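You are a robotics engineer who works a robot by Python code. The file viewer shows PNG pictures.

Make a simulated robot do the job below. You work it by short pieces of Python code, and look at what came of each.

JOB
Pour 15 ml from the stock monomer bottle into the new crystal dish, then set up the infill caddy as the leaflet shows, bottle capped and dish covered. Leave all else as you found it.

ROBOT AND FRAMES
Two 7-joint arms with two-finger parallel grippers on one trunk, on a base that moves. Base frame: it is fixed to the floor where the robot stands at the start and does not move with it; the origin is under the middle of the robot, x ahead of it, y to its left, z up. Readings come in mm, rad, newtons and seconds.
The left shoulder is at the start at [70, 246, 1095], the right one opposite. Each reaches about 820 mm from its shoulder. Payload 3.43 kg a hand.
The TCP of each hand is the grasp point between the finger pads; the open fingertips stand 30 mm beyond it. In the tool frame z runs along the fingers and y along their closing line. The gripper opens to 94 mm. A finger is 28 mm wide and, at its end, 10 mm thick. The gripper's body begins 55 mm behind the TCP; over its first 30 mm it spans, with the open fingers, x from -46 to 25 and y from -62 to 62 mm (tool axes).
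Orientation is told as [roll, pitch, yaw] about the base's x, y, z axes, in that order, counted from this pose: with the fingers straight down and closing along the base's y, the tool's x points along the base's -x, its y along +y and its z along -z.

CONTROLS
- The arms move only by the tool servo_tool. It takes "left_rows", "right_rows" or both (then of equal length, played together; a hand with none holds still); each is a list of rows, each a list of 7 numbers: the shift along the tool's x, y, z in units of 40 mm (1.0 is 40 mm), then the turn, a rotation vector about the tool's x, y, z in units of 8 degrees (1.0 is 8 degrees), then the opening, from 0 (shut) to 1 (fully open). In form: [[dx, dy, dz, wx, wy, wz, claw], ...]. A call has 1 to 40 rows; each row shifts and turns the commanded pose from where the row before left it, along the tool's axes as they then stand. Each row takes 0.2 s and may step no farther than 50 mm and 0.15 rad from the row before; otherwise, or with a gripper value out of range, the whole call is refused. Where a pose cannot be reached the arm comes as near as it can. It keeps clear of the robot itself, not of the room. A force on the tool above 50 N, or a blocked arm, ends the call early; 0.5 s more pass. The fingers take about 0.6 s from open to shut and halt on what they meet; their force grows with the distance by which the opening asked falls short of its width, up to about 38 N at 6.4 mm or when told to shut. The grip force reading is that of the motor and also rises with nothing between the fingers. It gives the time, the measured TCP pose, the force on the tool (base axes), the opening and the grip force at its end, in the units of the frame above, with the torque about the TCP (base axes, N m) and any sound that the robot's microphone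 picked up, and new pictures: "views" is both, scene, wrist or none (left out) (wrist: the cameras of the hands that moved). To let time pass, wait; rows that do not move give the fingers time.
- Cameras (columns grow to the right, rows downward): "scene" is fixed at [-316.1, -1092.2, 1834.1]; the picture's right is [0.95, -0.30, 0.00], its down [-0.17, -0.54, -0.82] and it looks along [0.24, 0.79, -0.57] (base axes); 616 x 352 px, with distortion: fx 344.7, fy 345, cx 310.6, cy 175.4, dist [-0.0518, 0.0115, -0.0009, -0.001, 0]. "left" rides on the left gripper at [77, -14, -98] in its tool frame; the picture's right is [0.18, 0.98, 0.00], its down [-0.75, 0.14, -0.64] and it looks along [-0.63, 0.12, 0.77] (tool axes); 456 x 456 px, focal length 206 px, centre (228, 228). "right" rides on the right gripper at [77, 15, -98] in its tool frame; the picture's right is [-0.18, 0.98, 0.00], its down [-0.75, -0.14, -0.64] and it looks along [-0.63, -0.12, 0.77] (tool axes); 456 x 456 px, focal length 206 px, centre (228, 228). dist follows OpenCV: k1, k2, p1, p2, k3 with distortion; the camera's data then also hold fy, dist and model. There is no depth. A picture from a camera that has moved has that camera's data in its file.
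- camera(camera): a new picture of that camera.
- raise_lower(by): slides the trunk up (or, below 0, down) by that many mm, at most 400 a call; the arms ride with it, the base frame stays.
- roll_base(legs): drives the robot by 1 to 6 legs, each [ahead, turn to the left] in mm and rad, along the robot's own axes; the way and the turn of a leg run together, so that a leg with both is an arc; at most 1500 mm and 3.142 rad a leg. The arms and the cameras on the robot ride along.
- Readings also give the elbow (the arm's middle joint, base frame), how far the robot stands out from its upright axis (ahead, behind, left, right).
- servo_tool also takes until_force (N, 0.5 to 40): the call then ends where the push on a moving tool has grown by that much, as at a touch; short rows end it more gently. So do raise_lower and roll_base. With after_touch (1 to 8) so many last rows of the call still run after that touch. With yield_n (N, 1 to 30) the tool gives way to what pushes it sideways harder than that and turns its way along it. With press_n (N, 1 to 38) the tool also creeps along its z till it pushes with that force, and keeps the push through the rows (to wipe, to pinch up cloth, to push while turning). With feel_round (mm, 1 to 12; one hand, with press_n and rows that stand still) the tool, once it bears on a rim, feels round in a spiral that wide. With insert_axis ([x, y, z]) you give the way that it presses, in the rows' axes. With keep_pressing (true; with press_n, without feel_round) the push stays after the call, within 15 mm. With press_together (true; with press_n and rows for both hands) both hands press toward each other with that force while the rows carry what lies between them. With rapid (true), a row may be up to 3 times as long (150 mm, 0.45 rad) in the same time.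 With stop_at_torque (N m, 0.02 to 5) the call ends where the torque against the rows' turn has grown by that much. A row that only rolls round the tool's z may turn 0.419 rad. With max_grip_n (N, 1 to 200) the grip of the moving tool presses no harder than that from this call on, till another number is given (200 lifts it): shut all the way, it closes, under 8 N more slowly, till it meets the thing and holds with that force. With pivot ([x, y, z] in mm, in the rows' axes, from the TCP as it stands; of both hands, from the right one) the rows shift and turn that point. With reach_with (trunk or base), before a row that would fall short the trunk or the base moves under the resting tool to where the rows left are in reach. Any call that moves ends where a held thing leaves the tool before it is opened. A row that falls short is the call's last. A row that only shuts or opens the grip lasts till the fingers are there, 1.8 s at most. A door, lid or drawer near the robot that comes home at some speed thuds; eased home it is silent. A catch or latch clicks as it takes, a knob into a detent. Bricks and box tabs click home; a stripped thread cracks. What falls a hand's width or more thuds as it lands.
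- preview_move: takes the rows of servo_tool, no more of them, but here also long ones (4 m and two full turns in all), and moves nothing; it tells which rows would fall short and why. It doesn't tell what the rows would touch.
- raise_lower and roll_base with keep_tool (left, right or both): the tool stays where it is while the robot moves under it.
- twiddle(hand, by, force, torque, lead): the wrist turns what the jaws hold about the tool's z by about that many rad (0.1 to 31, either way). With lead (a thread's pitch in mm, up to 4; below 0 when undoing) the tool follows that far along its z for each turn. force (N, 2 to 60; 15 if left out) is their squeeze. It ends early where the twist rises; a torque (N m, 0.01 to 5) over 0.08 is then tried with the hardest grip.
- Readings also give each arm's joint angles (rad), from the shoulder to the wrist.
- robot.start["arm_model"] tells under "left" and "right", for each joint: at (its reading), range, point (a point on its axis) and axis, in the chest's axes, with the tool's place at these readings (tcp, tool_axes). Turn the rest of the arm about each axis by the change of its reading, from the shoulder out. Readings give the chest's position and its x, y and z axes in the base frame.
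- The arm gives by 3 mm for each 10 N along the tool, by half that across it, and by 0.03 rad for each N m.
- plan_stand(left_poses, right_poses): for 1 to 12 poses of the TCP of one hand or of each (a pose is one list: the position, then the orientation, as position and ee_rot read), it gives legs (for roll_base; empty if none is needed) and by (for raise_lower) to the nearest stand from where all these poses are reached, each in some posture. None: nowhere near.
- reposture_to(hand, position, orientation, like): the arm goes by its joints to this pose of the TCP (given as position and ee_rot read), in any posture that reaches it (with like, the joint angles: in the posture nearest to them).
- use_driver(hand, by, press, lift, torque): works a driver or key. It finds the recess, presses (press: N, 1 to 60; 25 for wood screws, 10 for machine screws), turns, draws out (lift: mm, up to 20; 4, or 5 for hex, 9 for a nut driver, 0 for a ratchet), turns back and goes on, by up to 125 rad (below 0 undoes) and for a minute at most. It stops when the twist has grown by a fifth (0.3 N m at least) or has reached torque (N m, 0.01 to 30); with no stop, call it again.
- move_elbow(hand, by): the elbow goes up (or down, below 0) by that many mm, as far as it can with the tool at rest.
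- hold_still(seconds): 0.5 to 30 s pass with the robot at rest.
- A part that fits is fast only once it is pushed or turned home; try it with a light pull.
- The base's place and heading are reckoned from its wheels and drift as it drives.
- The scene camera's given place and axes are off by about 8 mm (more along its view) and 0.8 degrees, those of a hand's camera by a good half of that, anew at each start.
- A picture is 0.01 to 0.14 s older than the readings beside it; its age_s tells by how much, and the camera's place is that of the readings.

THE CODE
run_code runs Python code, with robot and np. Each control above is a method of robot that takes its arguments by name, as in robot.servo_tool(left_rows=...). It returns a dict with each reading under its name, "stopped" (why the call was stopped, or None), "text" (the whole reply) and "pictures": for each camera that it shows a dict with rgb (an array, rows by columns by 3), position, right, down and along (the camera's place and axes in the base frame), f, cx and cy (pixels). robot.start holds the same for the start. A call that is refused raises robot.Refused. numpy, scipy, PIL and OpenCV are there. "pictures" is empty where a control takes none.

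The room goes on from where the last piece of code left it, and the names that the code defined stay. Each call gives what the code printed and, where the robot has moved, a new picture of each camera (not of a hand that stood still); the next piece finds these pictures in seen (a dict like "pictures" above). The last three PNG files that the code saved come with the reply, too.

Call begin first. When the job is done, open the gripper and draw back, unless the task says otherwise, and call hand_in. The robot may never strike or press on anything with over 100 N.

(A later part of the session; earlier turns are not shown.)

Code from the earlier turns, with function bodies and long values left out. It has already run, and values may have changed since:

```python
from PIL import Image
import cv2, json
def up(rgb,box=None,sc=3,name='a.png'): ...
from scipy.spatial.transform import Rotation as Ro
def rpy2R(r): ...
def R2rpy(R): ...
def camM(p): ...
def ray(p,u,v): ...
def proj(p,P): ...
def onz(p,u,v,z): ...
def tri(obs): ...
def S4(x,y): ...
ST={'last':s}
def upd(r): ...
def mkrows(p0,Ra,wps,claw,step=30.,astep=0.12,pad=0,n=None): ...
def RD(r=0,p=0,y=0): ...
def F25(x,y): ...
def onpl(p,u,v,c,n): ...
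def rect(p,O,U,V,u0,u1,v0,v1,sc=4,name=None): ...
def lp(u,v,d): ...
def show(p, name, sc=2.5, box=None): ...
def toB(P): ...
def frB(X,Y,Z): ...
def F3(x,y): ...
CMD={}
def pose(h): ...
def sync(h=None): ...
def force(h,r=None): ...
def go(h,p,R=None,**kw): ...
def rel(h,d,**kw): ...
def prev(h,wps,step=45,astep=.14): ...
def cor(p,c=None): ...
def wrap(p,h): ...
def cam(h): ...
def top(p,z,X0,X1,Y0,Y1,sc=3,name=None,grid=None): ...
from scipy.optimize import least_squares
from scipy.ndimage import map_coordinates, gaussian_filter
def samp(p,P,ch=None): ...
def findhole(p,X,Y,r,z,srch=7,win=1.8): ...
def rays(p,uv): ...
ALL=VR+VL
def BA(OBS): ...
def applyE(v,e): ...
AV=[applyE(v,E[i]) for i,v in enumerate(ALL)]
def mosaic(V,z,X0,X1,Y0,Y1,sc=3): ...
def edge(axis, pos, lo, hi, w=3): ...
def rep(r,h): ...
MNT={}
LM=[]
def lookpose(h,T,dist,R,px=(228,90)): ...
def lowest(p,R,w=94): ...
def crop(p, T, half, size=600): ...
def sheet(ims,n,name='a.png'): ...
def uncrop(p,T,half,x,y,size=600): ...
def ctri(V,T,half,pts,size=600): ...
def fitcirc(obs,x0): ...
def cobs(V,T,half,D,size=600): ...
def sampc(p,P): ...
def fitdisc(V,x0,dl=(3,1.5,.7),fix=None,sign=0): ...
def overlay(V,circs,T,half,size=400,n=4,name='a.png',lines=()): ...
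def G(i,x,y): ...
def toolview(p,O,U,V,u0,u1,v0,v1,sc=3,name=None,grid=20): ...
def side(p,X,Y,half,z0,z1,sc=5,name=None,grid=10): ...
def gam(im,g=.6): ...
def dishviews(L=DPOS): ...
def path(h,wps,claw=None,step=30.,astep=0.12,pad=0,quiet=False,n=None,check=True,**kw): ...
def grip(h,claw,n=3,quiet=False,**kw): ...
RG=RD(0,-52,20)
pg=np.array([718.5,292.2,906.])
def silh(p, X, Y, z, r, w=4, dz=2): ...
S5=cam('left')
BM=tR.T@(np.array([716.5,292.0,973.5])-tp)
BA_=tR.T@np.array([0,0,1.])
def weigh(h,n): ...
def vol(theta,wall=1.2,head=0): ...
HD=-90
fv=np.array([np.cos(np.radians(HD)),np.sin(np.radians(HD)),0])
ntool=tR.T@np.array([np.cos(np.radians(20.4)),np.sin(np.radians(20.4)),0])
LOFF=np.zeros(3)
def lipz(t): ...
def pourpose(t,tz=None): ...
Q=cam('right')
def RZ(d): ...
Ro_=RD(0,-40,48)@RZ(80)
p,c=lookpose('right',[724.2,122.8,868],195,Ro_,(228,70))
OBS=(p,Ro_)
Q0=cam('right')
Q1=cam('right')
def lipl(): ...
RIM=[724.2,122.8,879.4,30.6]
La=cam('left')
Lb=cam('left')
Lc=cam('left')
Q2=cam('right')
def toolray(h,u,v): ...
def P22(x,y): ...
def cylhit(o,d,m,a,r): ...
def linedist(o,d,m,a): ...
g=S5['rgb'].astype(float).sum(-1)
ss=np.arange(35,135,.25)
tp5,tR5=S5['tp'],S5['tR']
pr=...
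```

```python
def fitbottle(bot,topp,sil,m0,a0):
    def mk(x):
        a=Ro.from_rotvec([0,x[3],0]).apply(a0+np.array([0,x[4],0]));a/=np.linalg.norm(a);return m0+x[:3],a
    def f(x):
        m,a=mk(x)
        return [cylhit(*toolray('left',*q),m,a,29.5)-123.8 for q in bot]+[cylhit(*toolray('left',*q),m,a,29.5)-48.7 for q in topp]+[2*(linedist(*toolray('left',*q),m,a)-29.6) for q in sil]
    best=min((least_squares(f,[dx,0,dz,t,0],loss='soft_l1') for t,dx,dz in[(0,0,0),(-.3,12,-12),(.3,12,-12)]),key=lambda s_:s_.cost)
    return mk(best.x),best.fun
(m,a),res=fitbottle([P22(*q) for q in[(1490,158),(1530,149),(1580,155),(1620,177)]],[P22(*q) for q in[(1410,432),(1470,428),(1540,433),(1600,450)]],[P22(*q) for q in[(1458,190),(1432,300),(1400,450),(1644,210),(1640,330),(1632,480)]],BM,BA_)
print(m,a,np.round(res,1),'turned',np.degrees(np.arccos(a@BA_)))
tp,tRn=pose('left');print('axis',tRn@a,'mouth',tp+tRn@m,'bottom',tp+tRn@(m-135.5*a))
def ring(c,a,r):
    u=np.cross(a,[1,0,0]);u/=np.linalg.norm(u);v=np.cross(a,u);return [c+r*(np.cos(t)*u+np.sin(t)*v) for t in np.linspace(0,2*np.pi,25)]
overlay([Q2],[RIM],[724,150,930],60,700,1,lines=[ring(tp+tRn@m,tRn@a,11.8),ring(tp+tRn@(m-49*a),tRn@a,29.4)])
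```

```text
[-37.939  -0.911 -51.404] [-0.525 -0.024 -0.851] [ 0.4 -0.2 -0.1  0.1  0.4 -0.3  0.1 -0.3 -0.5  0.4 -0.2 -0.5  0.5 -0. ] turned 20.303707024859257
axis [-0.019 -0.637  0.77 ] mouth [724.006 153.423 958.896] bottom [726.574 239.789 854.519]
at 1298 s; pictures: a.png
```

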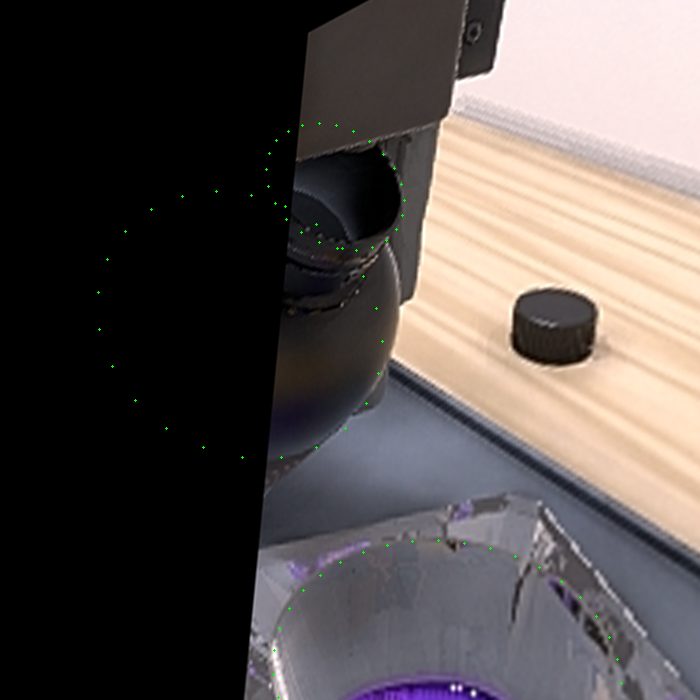

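```python
def align(R,a,target=(0,0,1)):
    v=R@a;t=np.array(target,float);ax=np.cross(v,t);s_=np.linalg.norm(ax)
    return Ro.from_rotvec(ax/max(s_,1e-9)*np.arctan2(s_,v@t)).as_matrix()@R
rel('left',[0,0,35],step=8,quiet=True)
Ru=align(RD(0,-32,-90),a);Ru20=align(RD(0,-32,20),a)
path('left',[([724,225,985],Ru)],step=10,astep=.05,quiet=True)
path('left',[([720,260,1000],align(RD(0,-32,-35),a)),([716,290,990],Ru20)],step=15,astep=.08,pad=1)
Ld=cam('left')
print(np.abs(Ld['rgb'][120:270,190:265].astype(float)-Lc['rgb'][120:270,190:265]).mean())
sheet([gam(cv2.resize(p['rgb'][40:300,130:330],None,fx=2.2,fy=2.2,interpolation=cv2.INTER_CUBIC)) for p in(Lc,Ld)],2,'a.png')
```

```text
t=1308.0 left p=[715.1 292.1 991. ] rpy=[ -1.8 -31.7  21.3] F=[ 0.3  0.3 -1.1] M=[0.02 0.   0.01] w=60.5 g=37.3 el=[ 346.  392. 1299.] 
20.15368888888889
at 1308 s; pictures: scene, left, a.png
```

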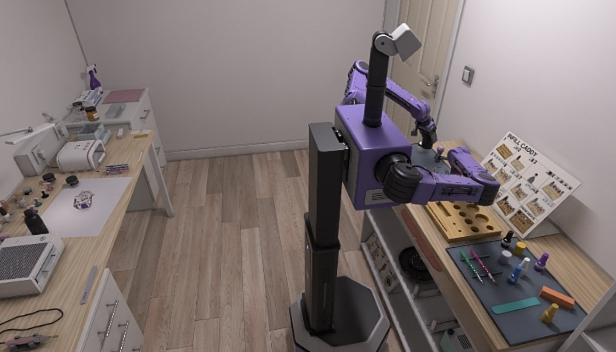

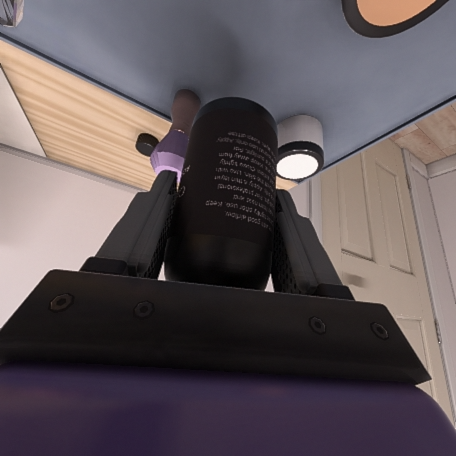

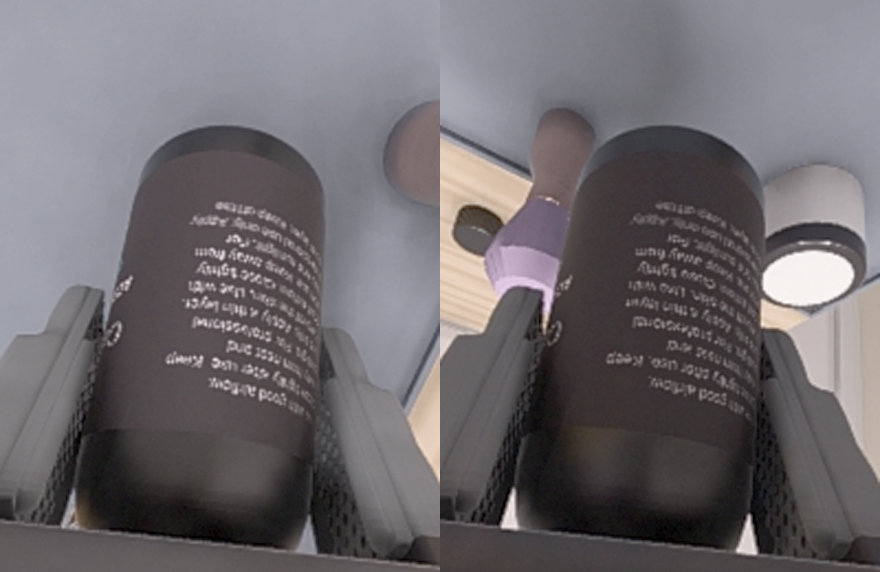

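```python
go('left',[713,290.5,920],None,step=12,quiet=True)
r=go('left',[713,290.5,903],None,step=1.5,until_force=3)
grip('left',.8,5)
rel('left',[-28,-10,5],step=8,quiet=True)
go('left',pg-RG[:,2]*90,RG,step=15,pad=1);S6=cam('left')
Image.fromarray(gam(side(S6,718,292,60,820,995))).save('a.png')
for z in(850,860,900,915): print(z,np.round(silh(S6,718,292,z,29.5)[1],1).tolist())
```

```text
t=1312.4 left p=[712.3 292.2 909.3] rpy=[ -1.7 -31.6  21.3] F=[-0.3 -0.6 -2.2] M=[-0.04  0.01 -0.02] w=60.5 g=37.2 el=[ 386.  377. 1283.] STOP: stopped in row 11 (left hand): the force on the tool changed by as much as was asked; the commanded pose now lies on the row's line, as far along as the tool got
t=1313.7 left p=[712.4 292.4 909.1] rpy=[ -1.7 -31.5  21.4] F=[-0.2  0.1  0.5] M=[0.02 0.02 0.01] w=75.8 g=0.0 el=[ 386.  377. 1283.] 
t=1316.5 left p=[650.4 267.8 959.2] rpy=[  0.3 -52.1  19.5] F=[0.8 0.8 0. ] M=[ 0.   -0.02  0.  ] w=75.8 g=0.1 el=[ 268.  417. 1199.] 
850 [[31.0, 8.8], [28.2, 6.1]]
860 [[30.9, 9.0], [28.3, 6.1]]
900 [[30.9, 17.6], [28.3, 17.3]]
915 [[30.8, 16.2], [29.5, 5.6]]
at 1317 s; pictures: scene, left, a.png
```

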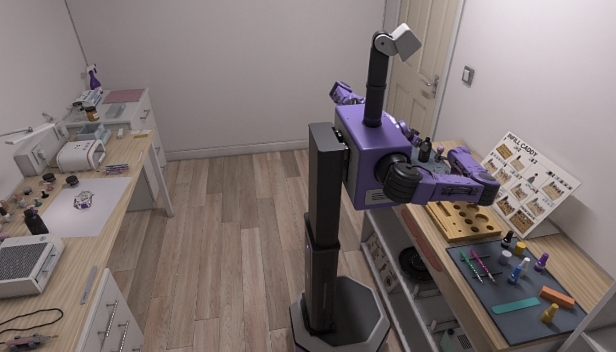

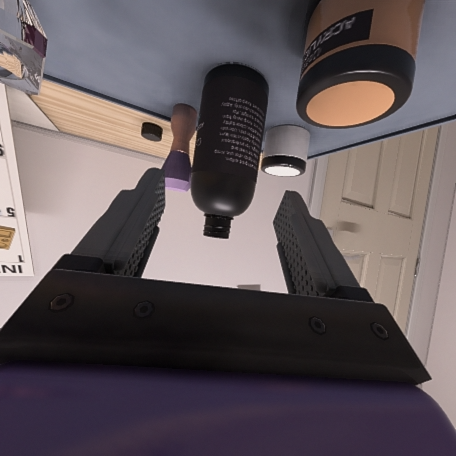

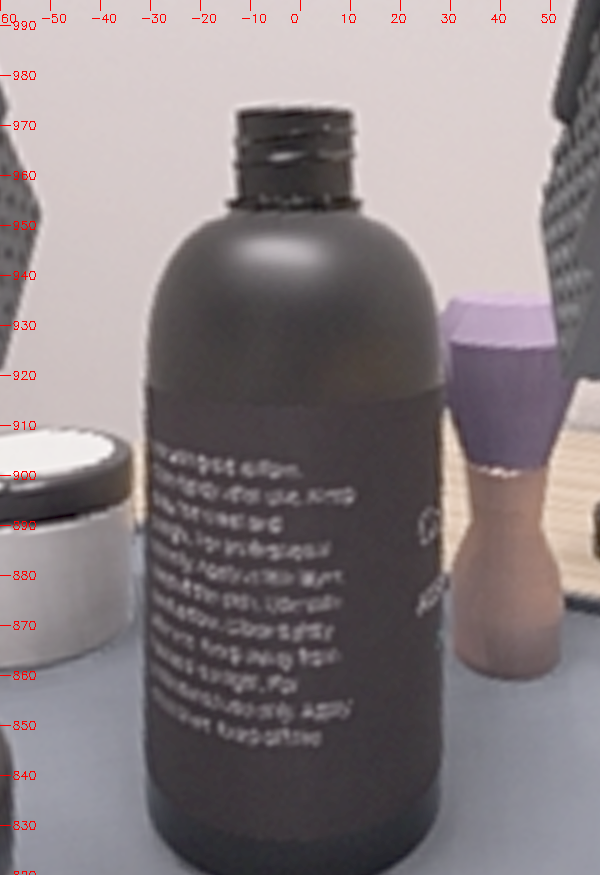

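```python
pg=np.array([707.2,289.4,895.])
go('left',pg,RG,step=12,pad=1,until_force=5)
grip('left',0,6,max_grip_n=15);grip('left',0,4,max_grip_n=200)
S7=cam('left');show(S7,'a.png',2)
for z in(850,860,880,915): print(z,np.round(silh(S7,716,292.6,z,29.5)[1],1).tolist())
```

```text
t=1320.6 left p=[704.6 289.5 893.9] rpy=[  0.2 -52.1  19.7] F=[ 0.3  0.  -0.7] M=[-0.01 -0.   -0.02] w=75.8 g=0.0 el=[ 386.  381. 1256.] 
t=1322.8 left p=[704.9 290.  894.4] rpy=[  0.1 -52.3  19.8] F=[-0.  -0.6  1. ] M=[-0.03 -0.01  0.01] w=59.6 g=12.9 el=[ 386.  381. 1256.] 
t=1323.7 left p=[704.9 290.  894.4] rpy=[  0.1 -52.3  19.8] F=[ 0.5 -0.8  1. ] M=[ 0.03 -0.02  0.01] w=59.0 g=36.4 el=[ 386.  381. 1256.] 
850 [[31.1, 11.1], [28.0, 6.5]]
860 [[31.1, 8.0], [27.9, 6.1]]
880 [[31.3, 2.2], [31.3, 1.7]]
915 [[31.1, 26.6], [28.6, 3.6]]
at 1324 s; pictures: scene, left, a.png
```

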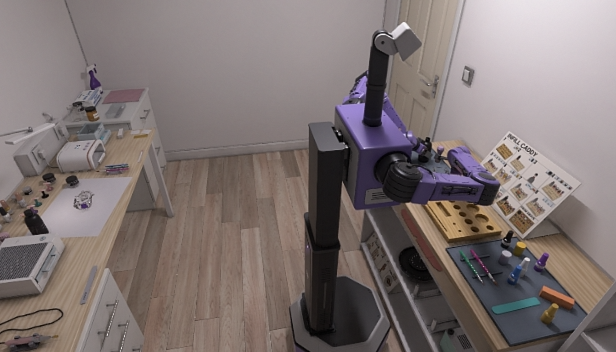

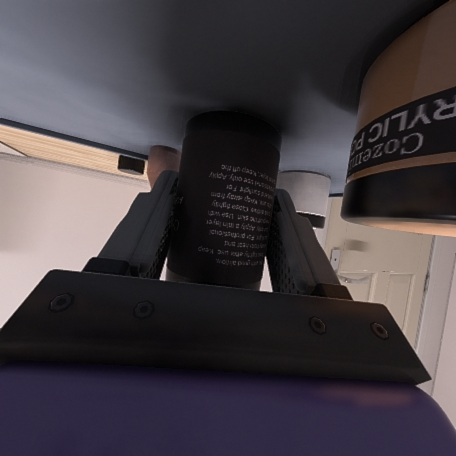

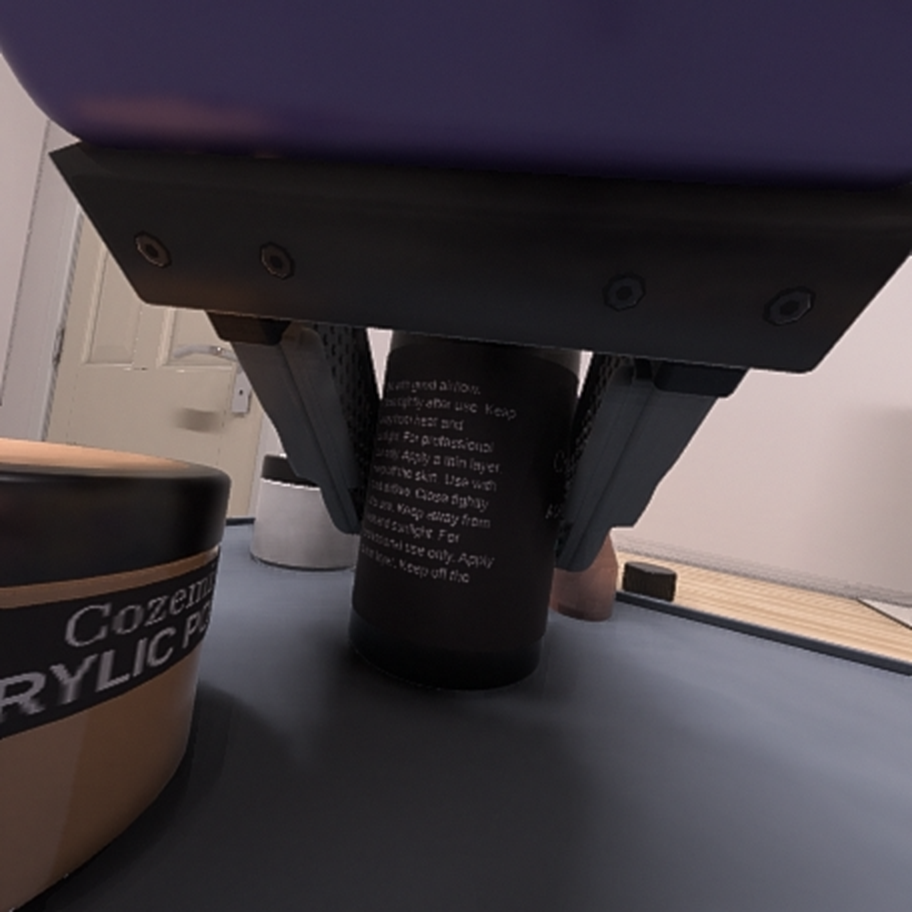

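```python
tp,tR=pose('left');BM=tR.T@(np.array([715.6,294.0,973.3])-tp);BA_=tR.T@np.array([0,0,1.])
ntool=tR.T@np.array([np.cos(np.radians(19.8)),np.sin(np.radians(19.8)),0]);LIP=BM+11.8*ntool;print(BM,BA_,LIP)
def inhand(ref,p,box=(135,265,190,262)):
    def g(q):
        a=np.log(cv2.cvtColor(q['rgb'],cv2.COLOR_RGB2GRAY).astype(np.float32)+8);return a-cv2.GaussianBlur(a,(0,0),3)
    y0,y1,x0,x1=box;T=g(ref)[y0:y1,x0:x1];I=g(p)[y0-15:y1+15,x0-15:x1+15]
    c=cv2.matchTemplate(I,T,cv2.TM_CCOEFF_NORMED);_,mx,_,l=cv2.minMaxLoc(c);return (l[0]-15,l[1]-15),round(mx,2)
rel('left',[0,0,8],step=4,quiet=True);rel('left',[0,0,75],step=12,pad=1);REF=cam('left');print(inhand(S7,REF,(160,260,200,255)))
path('left',[([720,255,990],RD(0,-52,-35)),([724,235,990],RD(0,-52,-90))],astep=.07,step=15);print(inhand(REF,cam('left'),(160,260,200,255)))
def pourpose(t,tz=None):
    R=RD(0,-52+t,HD);L=np.array([724.2,122.8,lipz(t if tz is None else tz)+np.interp(t,[60,72],[15,0])])-10*fv+LOFF
    return L-R@LIP,R
path('left',[(pourpose(30)[0]+[0,10,10],pourpose(30)[1]),pourpose(45)],astep=.05,step=10,pad=2);print(inhand(REF,cam('left'),(160,260,200,255)))
path('left',[pourpose(50),pourpose(55),pourpose(60)],astep=.04,step=8,pad=3);print(inhand(REF,cam('left'),(160,260,200,255)))
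Q1=cam('right')
overlay([Q1],[RIM,[724,123,846,23.5]],[724,130,895],85,700,1,lines=[lipl()])
```

```text
[-69.378   0.206 -39.271] [-0.791  0.001 -0.612] [-76.602   0.19  -29.941]
t=1326.7 left p=[706.5 288.5 975.2] rpy=[  0.2 -52.1  19.7] F=[ 0.1 -0.1 -0.3] M=[-0.02  0.03  0.03] w=59.0 g=36.4 el=[ 332.  401. 1276.] 
((0, 0), 0.96)
t=1332.7 left p=[723.  235.4 989.5] rpy=[ -0.1 -51.9 -89.7] F=[-0.5 -1.4 -0.6] M=[ 0.03 -0.01 -0.03] w=59.0 g=36.7 el=[ 494.  254. 1315.] 
((0, 0), 0.95)
t=1336.6 left p=[722.8 205.9 936. ] rpy=[ -0.2  -7.1 -90.2] F=[-0.4 -0.  -1.4] M=[ 0.02  0.03 -0.01] w=58.7 g=34.7 el=[ 514.   66. 1330.] 
((1, -2), 0.77)
t=1339.1 left p=[724.5 213.  929.7] rpy=[  0.2   8.  -90.1] F=[-0.4 -0.2 -1.5] M=[-0.02 -0.01 -0.02] w=58.6 g=33.4 el=[ 507.   32. 1324.] 
((1, -6), 0.35)
at 1339 s; pictures: scene, left, a.png
```

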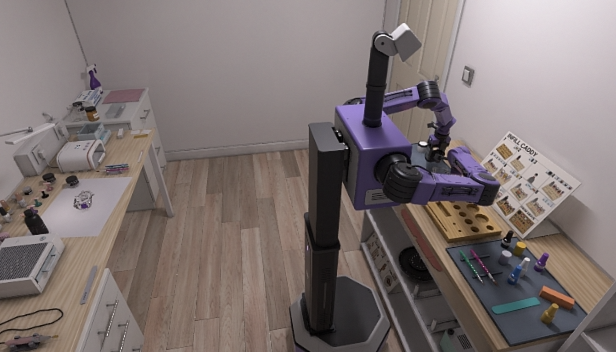

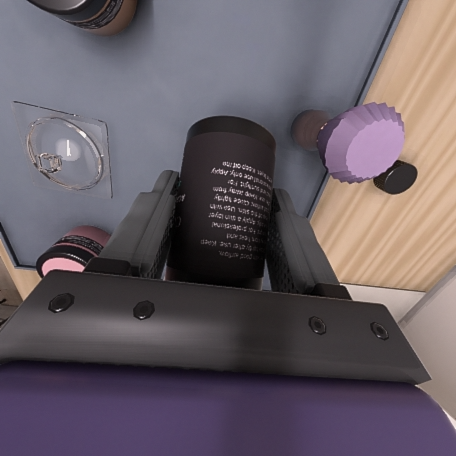

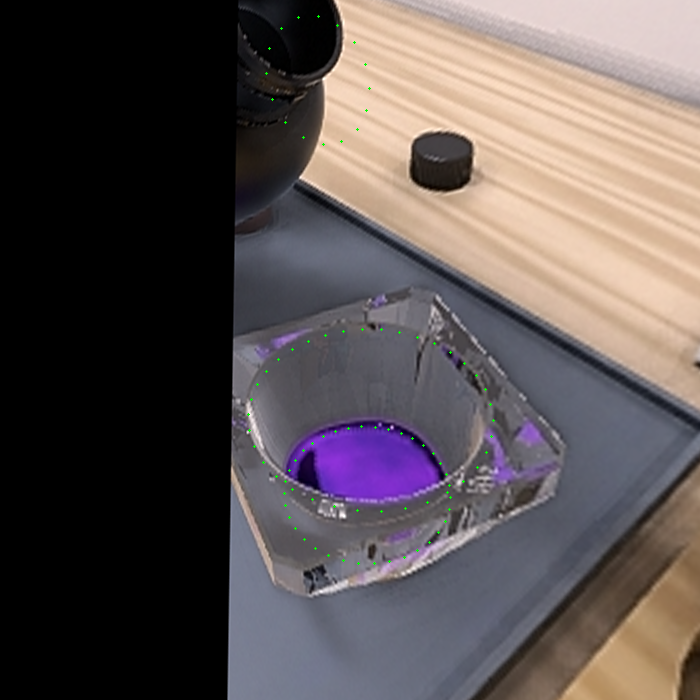

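```python
def hp(q):
    a=np.log(cv2.cvtColor(q['rgb'],cv2.COLOR_RGB2GRAY).astype(np.float32)+10);return a
def tproj(h,P):
    t,Mt=MNT[h];c=(P-t)@Mt.T;return c[:,:2]/c[:,2:]*205.6+228
BM0,BA0,N0=BM.copy(),BA_.copy(),ntool.copy()
ss_,tt_=np.meshgrid(np.arange(62,128,.5),np.radians(np.arange(-45,50,1.)))
LP=(BM0-ss_[...,None]*BA0+29.5*(-np.cos(tt_)[...,None]*N0+np.sin(tt_)[...,None]*np.cross(BA0,N0))).reshape(-1,3)
PIV=BM0-72*BA0
def tex(g,x,sg):
    P=Ro.from_rotvec(np.radians(x[3:])).apply(LP-PIV)+PIV+x[:3];q=tproj('left',P)
    T=map_coordinates(g,[q[:,1],q[:,0]],order=1).reshape(ss_.shape)
    T=gaussian_filter(T,sg)-gaussian_filter(T,sg*2+6);return (T/T.std()).ravel()
gR=hp(REF);XB=np.zeros(6)
def track(p=None,x0=None,verbose=True):
    global XB,BM,BA_,ntool,LIP
    p=p or cam('left');g=hp(p);best=None
    for x in (x0 if x0 is not None else [XB]):
        x=np.array(x,float)
        for sg in(3,1.5,.8):
            T0=tex(gR,np.zeros(6),sg);s_=least_squares(lambda x:tex(g,x,sg)-T0,x,diff_step=None,x_scale=1,max_nfev=25);x=s_.x
        cc=1-s_.cost/len(T0)
        if best is None or cc>best[0]: best=(cc,x)
    cc,XB=best;Rr=Ro.from_rotvec(np.radians(XB[3:]));BM=Rr.apply(BM0-PIV)+PIV+XB[:3];BA_=Rr.apply(BA0)
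    ntool=np.cross(BA_,[0,1,0]);ntool/=np.linalg.norm(ntool);ntool*=np.sign(ntool@N0);LIP=BM+11.8*ntool
    tp,tR=pose('left');th=np.degrees(np.arccos((tR@BA_)[2]))
    if verbose: print('cc %.2f'%cc,XB.round(2),'tilt %.2f'%th,'lip',(tp+tR@LIP).round(1))
    return th
track(x0=[[0,0,0,0,b,0] for b in(0,-4,-8,-12)]+[[dx,0,dz,0,-8,0] for dx,dz in((-2,-2),(2,2),(-3,0))])
for i in range(3):
    upd(robot.hold_still(seconds=4));track()
overlay([cam('right')],[RIM],[724,130,915],85,700,1,lines=[lipl()])
```

```text
cc 0.90 [-1.19  0.14  1.12  1.   -7.92  0.75] tilt 52.36 lip [724.7 136.1 956.6]
cc 0.90 [-1.24  0.18  1.21  0.91 -8.05  0.71] tilt 52.16 lip [724.8 136.1 956.8]
cc 0.90 [-1.26  0.16  1.29  0.9  -8.09  0.76] tilt 52.13 lip [724.7 136.1 956.8]
cc 0.91 [-1.29  0.16  1.38  0.84 -8.14  0.77] tilt 52.07 lip [724.7 136.1 956.7]
at 1351 s; pictures: scene, a.png
```

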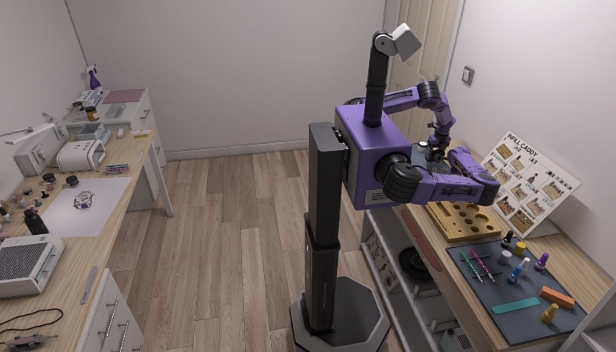

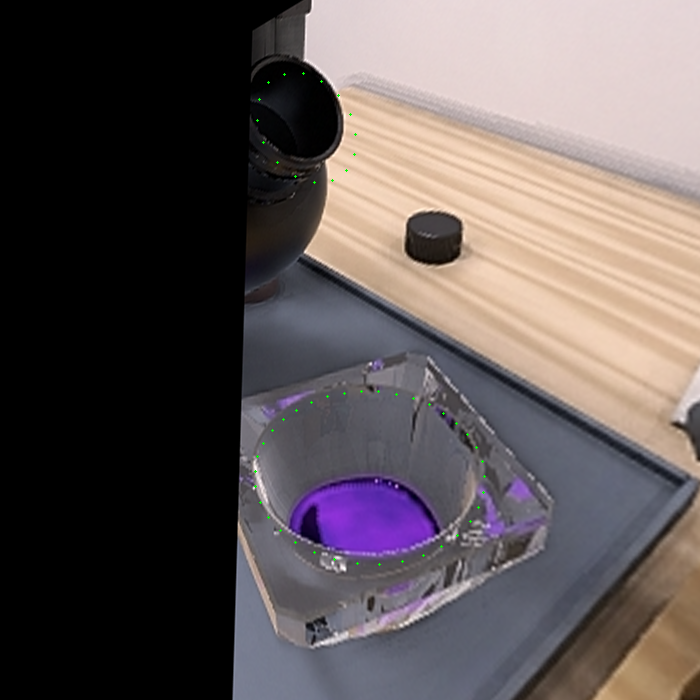

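```python
LOFF=np.array([0,-3.,0])
def pourpose(t,tz=None):
    off=np.degrees(np.arctan2(-BA_[2],-BA_[0]))  # tool pitch at which the bottle is upright
    R=RD(0,off-90+t,HD);L=np.array([724.2,122.8,lipz(t if tz is None else tz)+np.interp(t if tz is None else tz,[60,72],[12,0])])-10*fv+LOFF
    return L-R@LIP,R
print(np.degrees(np.arctan2(-BA_[2],-BA_[0]))-90)
prev('left',[pourpose(t) for t in(60,70,80,90)])
def dcrop(p,size=450,half=60): return crop(p,[724,125,880],half,size)
ims=[]
for t in(57,62,66,69,72):
    path('left',[pourpose(t)],astep=.02,step=5,pad=5,quiet=True);track();ims.append(dcrop(cam('right')))
rep(ST['last'],'left');sheet(ims,3)
```

```text
-44.1094805878653
left hand would fall short: row 2, 3, 4, 5, 6, 7 (row 2: the arm would meet the robot's body; short by 6.0 mm and 0.087 rad; another posture of the arm reaches the last pose; with reach_with the robot looks for a place from which the rows are in reach)
cc 0.91 [ -1.93   0.33   1.69   0.66 -11.81   0.68] tilt 53.56 lip [723.8 132.2 953.9]
t=1356.2 left p=[721.9 210.6 929.7] rpy=[  0.1  16.4 -90.1] F=[ 0.6  0.9 -1.6] M=[0.01 0.   0.  ] w=57.8 g=32.8 el=[ 501.   27. 1332.] 
Traceback (most recent call last):
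  File "code52", line 12, in <module>
    path('left',[pourpose(t)],astep=.02,step=5,pad=5,quiet=True);track();ims.append(dcrop(cam('right')))
    ~~~~^^^^^^^^^^^^^^^^^^^^^^^^^^^^^^^^^^^^^^^^^^^^^^^^^^^^^^^^
  File "code35", line 19, in path
    rep(r,h);raise RuntimeError('off target by %s %s'%((pm-p).round(1),np.degrees(Ro.from_matrix(Rm.T@R).magnitude()).round(1)))
             ^^^^^^^^^^^^^^^^^^^^^^^^^^^^^^^^^^^^^^^^^^^^^^^^^^^^^^^^^^^^^^^^^^^^^^^^^^^^^^^^^^^^^^^^^^^^^^^^^^^^^^^^^^^^^^^^^^^
RuntimeError: off target by [-1.8  0.8  0.6] 5.1
at 1356 s; pictures: scene, left
```

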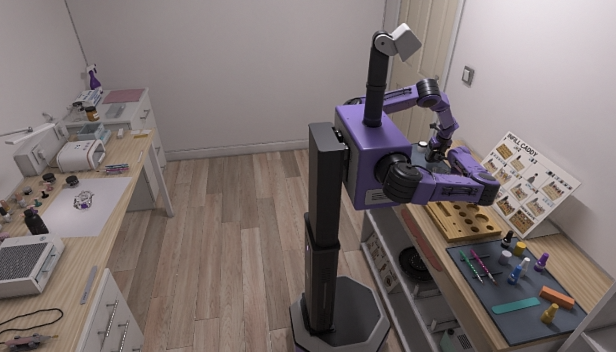

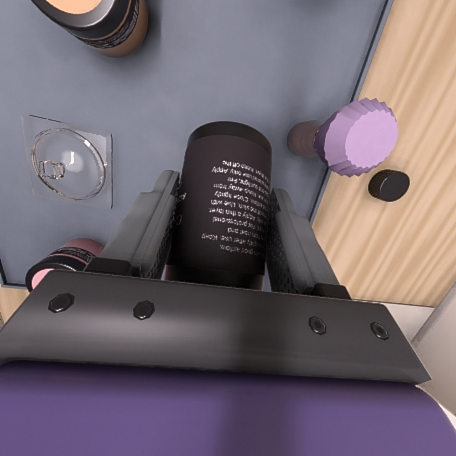

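```python
track()
p0,R_=CMD['left']
path('left',[(p0+[0,10,40],RD(0,0,-90))],step=8,astep=.05,quiet=True)
path('left',[([724,235,990],align(RD(0,-40,-90),BA_))],step=10,astep=.06,quiet=True);track()
path('left',[([718,255,995],align(RD(0,-40,-35),BA_)),([705,288,985],align(RD(0,-40,20),BA_))],step=15,astep=.08,pad=1);track()
R_=align(CMD['left'][1],BA_);tgt=np.array([716,292.5,973.3])-R_@BM;print(tgt)
go('left',tgt+[0,0,9],R_,step=12,quiet=True)
r=go('left',tgt-[0,0,6],None,step=1.5,until_force=3)
grip('left',.8,5)
rel('left',[-28,-10,5],step=8,quiet=True)
RG=RD(0,-55,20);pg=np.array([710.4,290.5,900.])
go('left',pg-RG[:,2]*90,RG,step=15,pad=1);S6=cam('left')
Image.fromarray(gam(side(S6,716,292.5,60,820,995))).save('a.png')
for z in(850,860,900,915): print(z,np.round(silh(S6,716,292.5,z,29.5)[1],1).tolist())
```

```text
cc 0.91 [ -2.29   0.27   1.69   0.92 -14.47   0.78] tilt 54.23 lip [722.3 133.  951.8]
cc 0.91 [ -2.57   0.2    1.62   1.07 -16.71   0.91] tilt 2.16 lip [ 724.5  209.5 1066.5]
t=1366.2 left p=[705.6 286.2 985.9] rpy=[ -0.1 -35.3  20.1] F=[ 0.1  0.1 -1.3] M=[ 0.03  0.03 -0.01] w=57.7 g=31.8 el=[ 475.   84. 1406.] 
cc 0.92 [ -2.6    0.22   1.69   1.03 -16.65   0.89] tilt 0.37 lip [ 731.9  296.5 1061.2]
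[701.076 286.672 897.819]
t=1370.6 left p=[700.1 284.4 897.4] rpy=[  0.1 -35.4  19.9] F=[-0.3  0.4 -0.5] M=[0.01 0.01 0.02] w=57.7 g=32.0 el=[ 515.   79. 1334.] STOP: stopped in row 10 (left hand): the force on the tool changed by as much as was asked; the commanded pose now lies on the row's line, as far along as the tool got
t=1371.9 left p=[700.2 284.6 897.2] rpy=[  0.1 -35.4  19.9] F=[ 0.2 -0.7 -0.4] M=[ 0.06  0.01 -0.02] w=75.0 g=0.0 el=[ 515.   79. 1334.] 
t=1374.7 left p=[641.  264.3 951. ] rpy=[  0.2 -54.8  19.9] F=[ 0.  -0.1 -0.4] M=[-0.01  0.04 -0.02] w=75.0 g=0.0 el=[ 494.   63. 1364.] 
850 [[28.0, 9.5], [31.9, 6.7]]
860 [[27.9, 10.1], [31.7, 5.0]]
900 [[27.7, 16.8], [31.7, 3.5]]
915 [[27.8, 17.9], [31.2, 1.8]]
at 1375 s; pictures: scene, left, a.png
```

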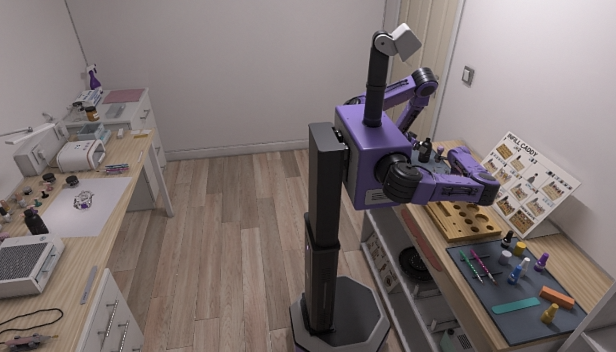

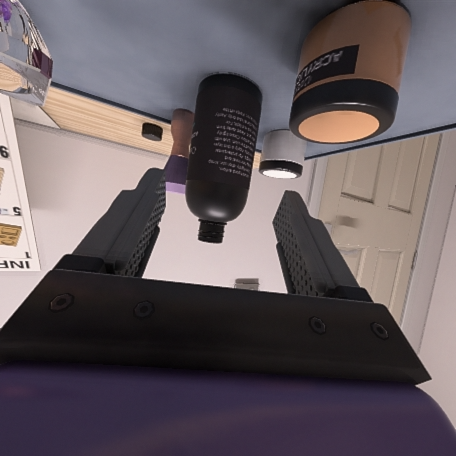

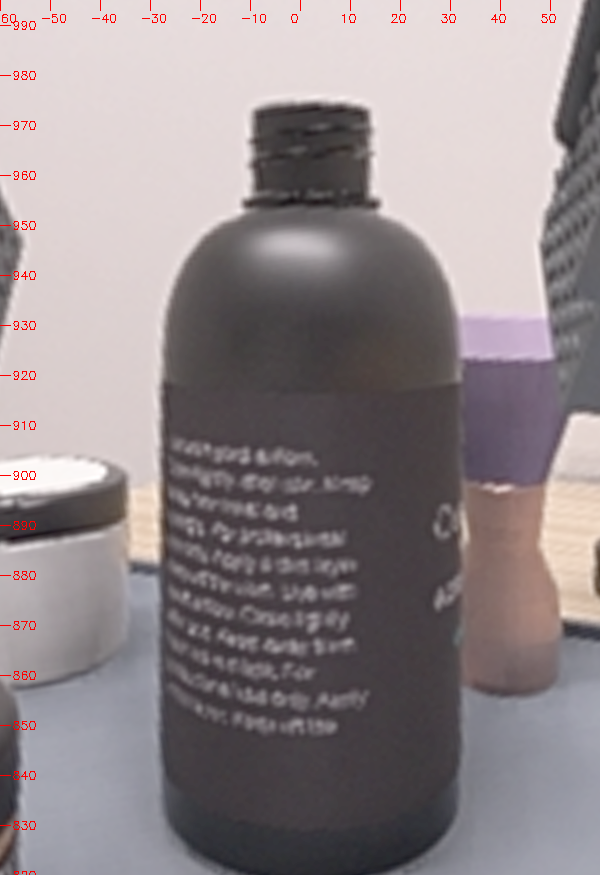

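```python
pg=np.array([709.8,288.6,900.]);Bc=np.array([715.2,290.6,973.6])
BM=RG.T@(Bc-pg);BA_=RG.T@np.array([0,0,1.]);print(BM,BA_)
dv=np.array([0,-1.,0]);sv=np.array([-1.,0,0]);ZV=np.array([0,0,1.])
LOFF=np.zeros(3)
def pourR(t,psi):
    th,ps=np.radians([t,psi]);a=np.sin(th)*dv+np.cos(th)*ZV;upp=-np.cos(th)*dv+np.sin(th)*ZV;e=np.cos(ps)*upp+np.sin(ps)*sv
    et=np.array([0,0,-1.]);et=et-BA_*(et@BA_);et/=np.linalg.norm(et)
    return np.c_[a,e,np.cross(a,e)]@np.c_[BA_,et,np.cross(BA_,et)].T,upp
PSI=72
def pourpose(t,tz=None):
    tz=t if tz is None else tz
    R,upp=pourR(t,PSI);L=np.array([724.2,122.8,max(lipz(tz),909)+np.interp(tz,[60,75],[10,0])])-10*dv+LOFF
    return L+11.8*upp-R@BM,R
def boxpts(x,y,z,st=6):
    g=[np.linspace(a,b,int(abs(b-a)/st)+2) for a,b in(x,y,z)];return np.array(np.meshgrid(*g)).reshape(3,-1).T
def handpts(h,w):
    s_=1 if h=='right' else -1
    L=[boxpts((-25,25),(-52,52),(-55,-110)),boxpts((-46,-25),(-28,28),(-58,-98)),boxpts((66,103),sorted((s_*0,s_*34)),(-95,-135)),boxpts((25,70),sorted((0,s_*20)),(-112,-140)),boxpts((-35,35),(-35,35),(-110,-160)),boxpts((-45,45),(-45,45),(-160,-240),12)]
    for k in(-1,1):
        L+=[boxpts((-14,14),(k*w/2,k*(w/2+10)),(4,30),3.5),boxpts((-14,14),(k*w/2,k*(w/2+14)),(-42,4),3.5),boxpts((-14,14),(k*w/2,k*(w/2+15)),(-42,-64),4)]
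    return np.vstack(L)
OBST={'pink':(594.2,110.9,26.5,889),'tan':(625.1,322,26.5,889),'whitej':(752.3,386,26.5,890),'duster':(786,265.2,20,930),'dish':(724.2,122.8,47,880),'lid':(600,198,47,853),'knob':(600,198,10,866),'mat':(680,260,400,841)}
def clear(P,skip=()):
    out={}
    for k,(X,Y,r,z) in OBST.items():
        if k in skip: continue
        dr=np.hypot(P[:,0]-X,P[:,1]-Y)-r;dz=P[:,2]-z
        out[k]=round(float(np.where((dr<0)&(dz<0),np.maximum(dr,dz),np.hypot(np.maximum(dr,0),np.maximum(dz,0))).min()),1)
    return {k:v for k,v in out.items() if v<30}
HP=handpts('left',59)
for t in(0,20,40,55,65,75,85,95):
    p,R=pourpose(t);print(t,p.round(0),(p-190*R[:,2]).round(0),clear(p+HP@R.T))
print(clear(pg+handpts('left',75)@RG.T))
prev('left',[(pg,RG),(pg+[0,0,85],RG)]+[pourpose(t) for t in(20,55,90)])
```

```text
[-63.592   0.032 -37.498] [-0.819  0.    -0.574]
0 [719. 146. 959.] [ 571.  194. 1068.] {}
20 [719. 171. 966.] [ 571.  179. 1085.] {}
40 [719. 190. 929.] [ 571.  157. 1044.] {'dish': 4.0}
55 [719. 201. 923.] [ 571.  139. 1025.] {'duster': 25.3, 'dish': 8.1}
65 [719. 205. 913.] [ 571.  127. 1003.] {'duster': 24.0, 'dish': 6.5, 'mat': 21.3}
75 [719. 207. 909.] [571. 115. 983.] {'pink': 18.1, 'duster': 25.0, 'dish': 9.9, 'lid': 28.6, 'mat': 19.1}
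85 [719. 207. 916.] [571. 103. 973.] {'pink': 13.7, 'dish': 11.6, 'mat': 27.1}
95 [719. 205. 929.] [571.  92. 967.] {'pink': 13.8, 'dish': 14.7}
{'tan': 19.5, 'whitej': 24.1, 'duster': 11.0, 'lid': 17.1, 'knob': 5.6, 'mat': 29.1}
every row is in reach
at 1375 s; pictures: scene
```

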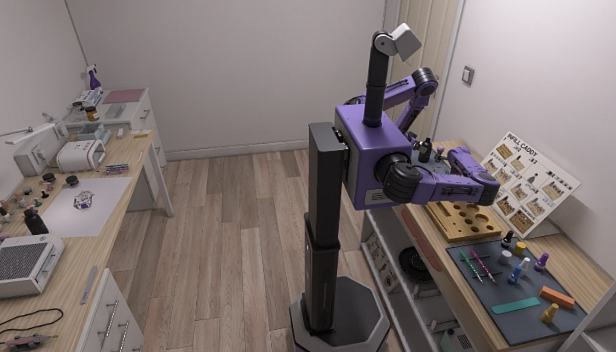

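```python
Ro_=RD(0,-40,68)@RZ(80)
p,c=lookpose('right',[724.2,122.8,872],205,Ro_,(228,85));print(p,c,lowest(p,Ro_,20),p-190*Ro_[:,2])
OBS=(p,Ro_);go('right',*OBS,pad=1)
sheet([crop(v,[600,198,850],60,450) for v in(LM[0],LM[3],LM[4],LM[5],Q,ALL[1] if False else AV[12+10])],3,'a.png')
overlay([cam('right')],[RIM],[724,130,895],85,700,1,'b.png')
```

```text
[754.41   34.812 954.   ] [ 658.851    7.549 1028.434] [745.477  39.311 915.529] [ 708.659  -78.424 1099.548]
t=1376.1 right p=[753.3  33.  953.9] rpy=[ 39.7  -6.4 -14.3] F=[0.  0.5 0.1] M=[0.   0.   0.03] w=14.1 g=0.1 el=[ 529. -361. 1161.]
at 1376 s; pictures: scene, right, a.png, b.png
```

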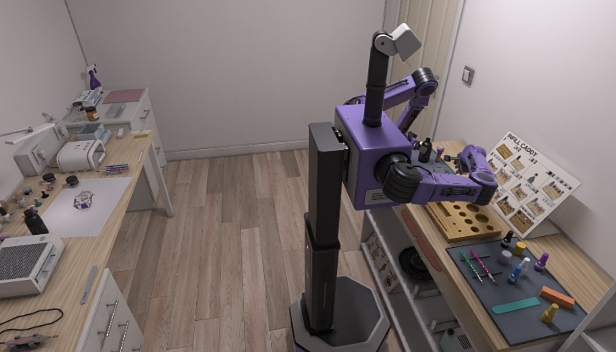

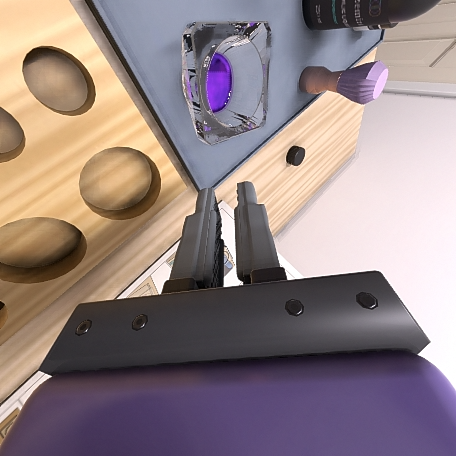

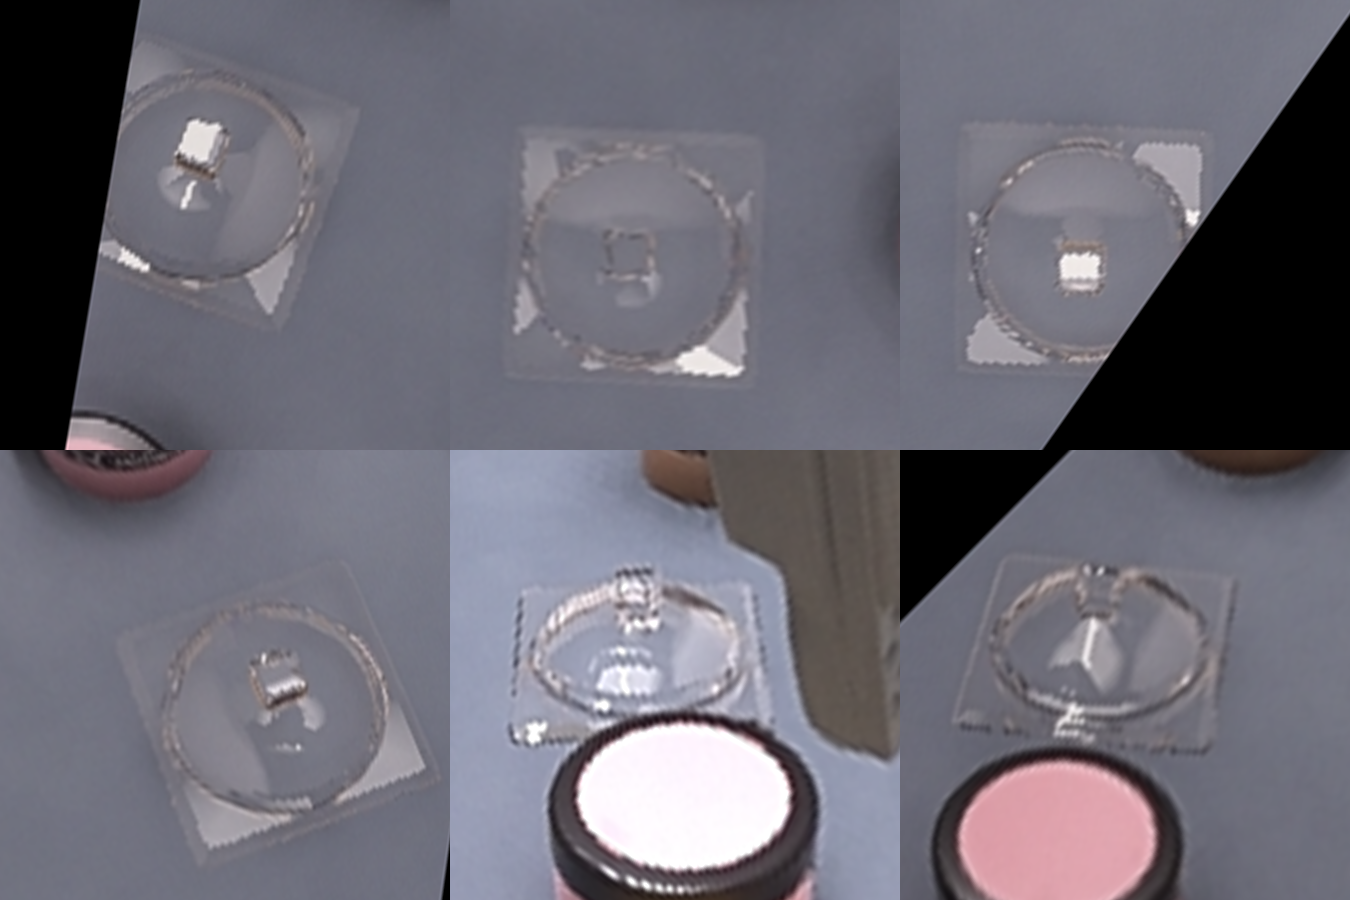

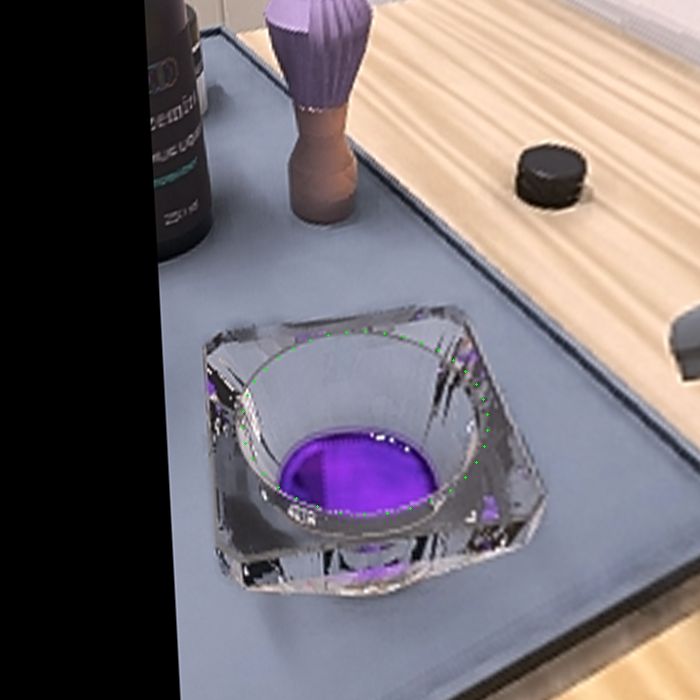

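```python
LV6=[LM[0],LM[3],LM[4],LM[5],Q,AV[22]]
kn,e=ctri(LV6,[600,198,850],60,[(0,203,141),(1,628,252),(2,1080,274),(3,275,672),(4,635,580),(5,1098,578)],450);print(kn,e)
assert kn[2]<873
go('left',pg,RG,step=12,pad=1,until_force=5)
grip('left',0,6,max_grip_n=15);grip('left',0,4,max_grip_n=200)
S7=cam('left')
for z in(850,860,915): print(z,np.round(silh(S7,*Bc[:2],z,29.5)[1],1).tolist())
```

```text
[591.215 209.574 873.696] [1.661 1.281 0.248 0.406 0.83  0.387]
Traceback (most recent call last):
  File "code56", line 4, in <module>
    assert kn[2]<873
           ^^^^^^^^^
AssertionError
at 1376 s; pictures: none, as the robot has not moved
```

```python
OBST['knob']=(591.2,209.6,9,874);OBST['lid']=(591.2,209.6,48,862)
RG=RD(0,-52,20);pg=np.array([709.0,288.3,902.])
print(clear(pg+handpts('left',75)@RG.T))
go('left',pg-RG[:,2]*80,RG,quiet=True)
go('left',pg,RG,step=12,pad=1,until_force=5)
grip('left',0,6,max_grip_n=15);grip('left',0,4,max_grip_n=200)
S7=cam('left')
for z in(850,860,915): print(z,np.round(silh(S7,*Bc[:2],z,29.5)[1],1).tolist())
```

```text
{'tan': 22.0, 'whitej': 25.1, 'duster': 12.2, 'lid': 17.3, 'knob': 5.3}
t=1380.7 left p=[709.9 288.5 901.8] rpy=[ -0.2 -52.2  20.3] F=[0.2 0.  0.4] M=[-0.01 -0.01 -0.02] w=75.0 g=0.0 el=[ 525.  109. 1325.] 
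t=1382.6 left p=[710.2 288.5 902.2] rpy=[ -0.2 -52.2  20.3] F=[-0.9 -0.4  0. ] M=[0.01 0.02 0.  ] w=61.2 g=14.3 el=[ 525.  109. 1325.] 
t=1383.5 left p=[710.2 288.5 902.2] rpy=[ -0.2 -52.2  20.3] F=[-0.4  0.7  1.6] M=[ 0.   -0.04 -0.04] w=60.6 g=36.3 el=[ 525.  109. 1325.] 
850 [[29.5, 10.1], [30.0, 3.6]]
860 [[29.5, 11.0], [30.0, 5.3]]
915 [[29.6, 2.0], [33.1, 1.3]]
at 1384 s; pictures: scene, left
```

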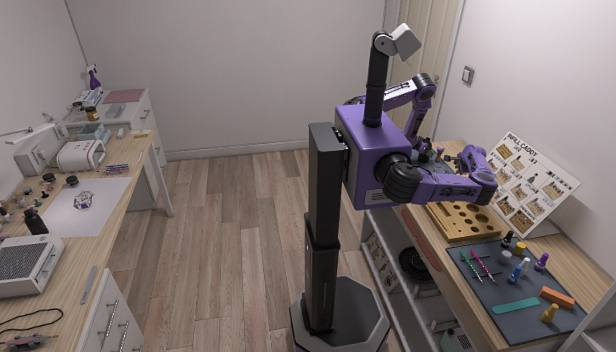

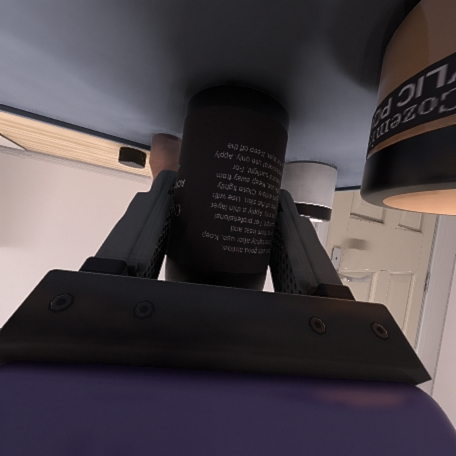

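```python
tp,tR=pose('left');BM0=tR.T@(np.array([715.0,290.3,973.8])-tp);BA0=tR.T@ZV
N0=tR.T@np.array([np.cos(np.radians(20.3)),np.sin(np.radians(20.3)),0]);print(BM0,BA0)
rel('left',[0,0,8],step=4,quiet=True);rel('left',[0,0,80],step=12,pad=1);REF=cam('left');gR=hp(REF);XB=np.zeros(6)
LP=(BM0-ss_[...,None]*BA0+29.5*(-np.cos(tt_)[...,None]*N0+np.sin(tt_)[...,None]*np.cross(BA0,N0))).reshape(-1,3);PIV=BM0-56*BA0
def track(p=None,x0=None,verbose=True):
    global XB,BM,BA_
    p=p or cam('left');g=hp(p);best=None
    for x in (x0 if x0 is not None else [XB]):
        x=np.array(x,float)
        for sg in(3,1.5,.8):
            T0=tex(gR,np.zeros(6),sg);s_=least_squares(lambda x:tex(g,x,sg)-T0,x,x_scale=1,max_nfev=25);x=s_.x
        cc=1-s_.cost/len(T0)
        if best is None or cc>best[0]: best=(cc,x)
    cc,XB=best;Rr=Ro.from_rotvec(np.radians(XB[3:]));BM=Rr.apply(BM0-PIV)+PIV+XB[:3];BA_=Rr.apply(BA0)
    tp,tR=pose('left');a=tR@BA_;th=np.degrees(np.arccos(a[2]));dn=-ZV+a*a[2];dn/=np.linalg.norm(dn)+1e-9
    if verbose: print('cc %.2f'%cc,XB.round(2),'tilt %.2f'%th,'lip',(tp+tR@BM+11.8*dn).round(1))
    return th
track()
PSI=75
def pourpose(t,tz=None):
    tz=t if tz is None else tz
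    R,upp=pourR(t,PSI);L=np.array([724.2,122.8,max(lipz(tz),910)+np.interp(tz,[60,78],[22,0])])-10*dv+LOFF
    return L+11.8*upp-R@BM,R
for t in(20,40,55,65,75,85,95):
    p,R=pourpose(t);print(t,p.round(0),clear(p+HP@R.T))
path('left',[([715,230,1000],pourR(0,PSI)[0])],step=12,astep=.06,quiet=True)
for t in(20,40,50,60):
    path('left',[pourpose(t)],astep=.04,step=8,pad=2,quiet=True);track()
rep(ST['last'],'left')
def lipl():
    tp,tR=pose('left');return ring(tp+tR@BM,tR@BA_,11.8)
overlay([cam('right')],[RIM],[724,130,905],85,700,1,lines=[lipl()])
```

```text
[-59.694  -0.13  -39.864] [-0.79  -0.002 -0.613]
t=1386.5 left p=[710.8 286.8 989.4] rpy=[ -0.1 -52.1  20.2] F=[ 0.5 -0.2  0.1] M=[0.02 0.   0.01] w=60.6 g=36.2 el=[ 480.  108. 1403.] 
cc 1.00 [ 0.    0.01  0.    0.01  0.02 -0.01] tilt 0.12 lip [ 725.8  282.5 1061. ]
20 [719. 170. 980.] {}
40 [719. 189. 943.] {'dish': 14.3}
55 [719. 199. 936.] {'dish': 17.3}
65 [719. 203. 923.] {'duster': 28.9, 'dish': 8.7}
75 [719. 205. 912.] {'pink': 16.7, 'duster': 28.3, 'dish': 5.5, 'lid': 25.7, 'mat': 23.2}
85 [719. 205. 917.] {'pink': 12.0, 'dish': 5.1, 'lid': 25.0, 'mat': 28.8}
95 [719. 203. 929.] {'pink': 13.2, 'dish': 8.0}
cc 0.99 [ 0.   -0.01  0.03  0.01  0.02  0.01] tilt 20.12 lip [ 724.2  132.7 1041.6]
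cc 0.98 [ 0.   -0.01  0.03 -0.02  0.03  0.  ] tilt 39.94 lip [724.9 132.6 988.6]
cc 0.97 [ 0.01 -0.01  0.05 -0.    0.03  0.01] tilt 50.02 lip [726.5 134.3 973.4]
cc 0.96 [ 0.01 -0.05  0.14  0.05  0.13  0.06] tilt 59.86 lip [724.7 133.1 957.9]
t=1397.5 left p=[719.7 201.5 933.3] rpy=[ 60.  -15.4 -52.1] F=[-0.3 -0.1 -0.8] M=[-0.02  0.04 -0.04] w=60.6 g=36.4 el=[ 510.   80. 1352.]
at 1398 s; pictures: scene, left, a.png
```

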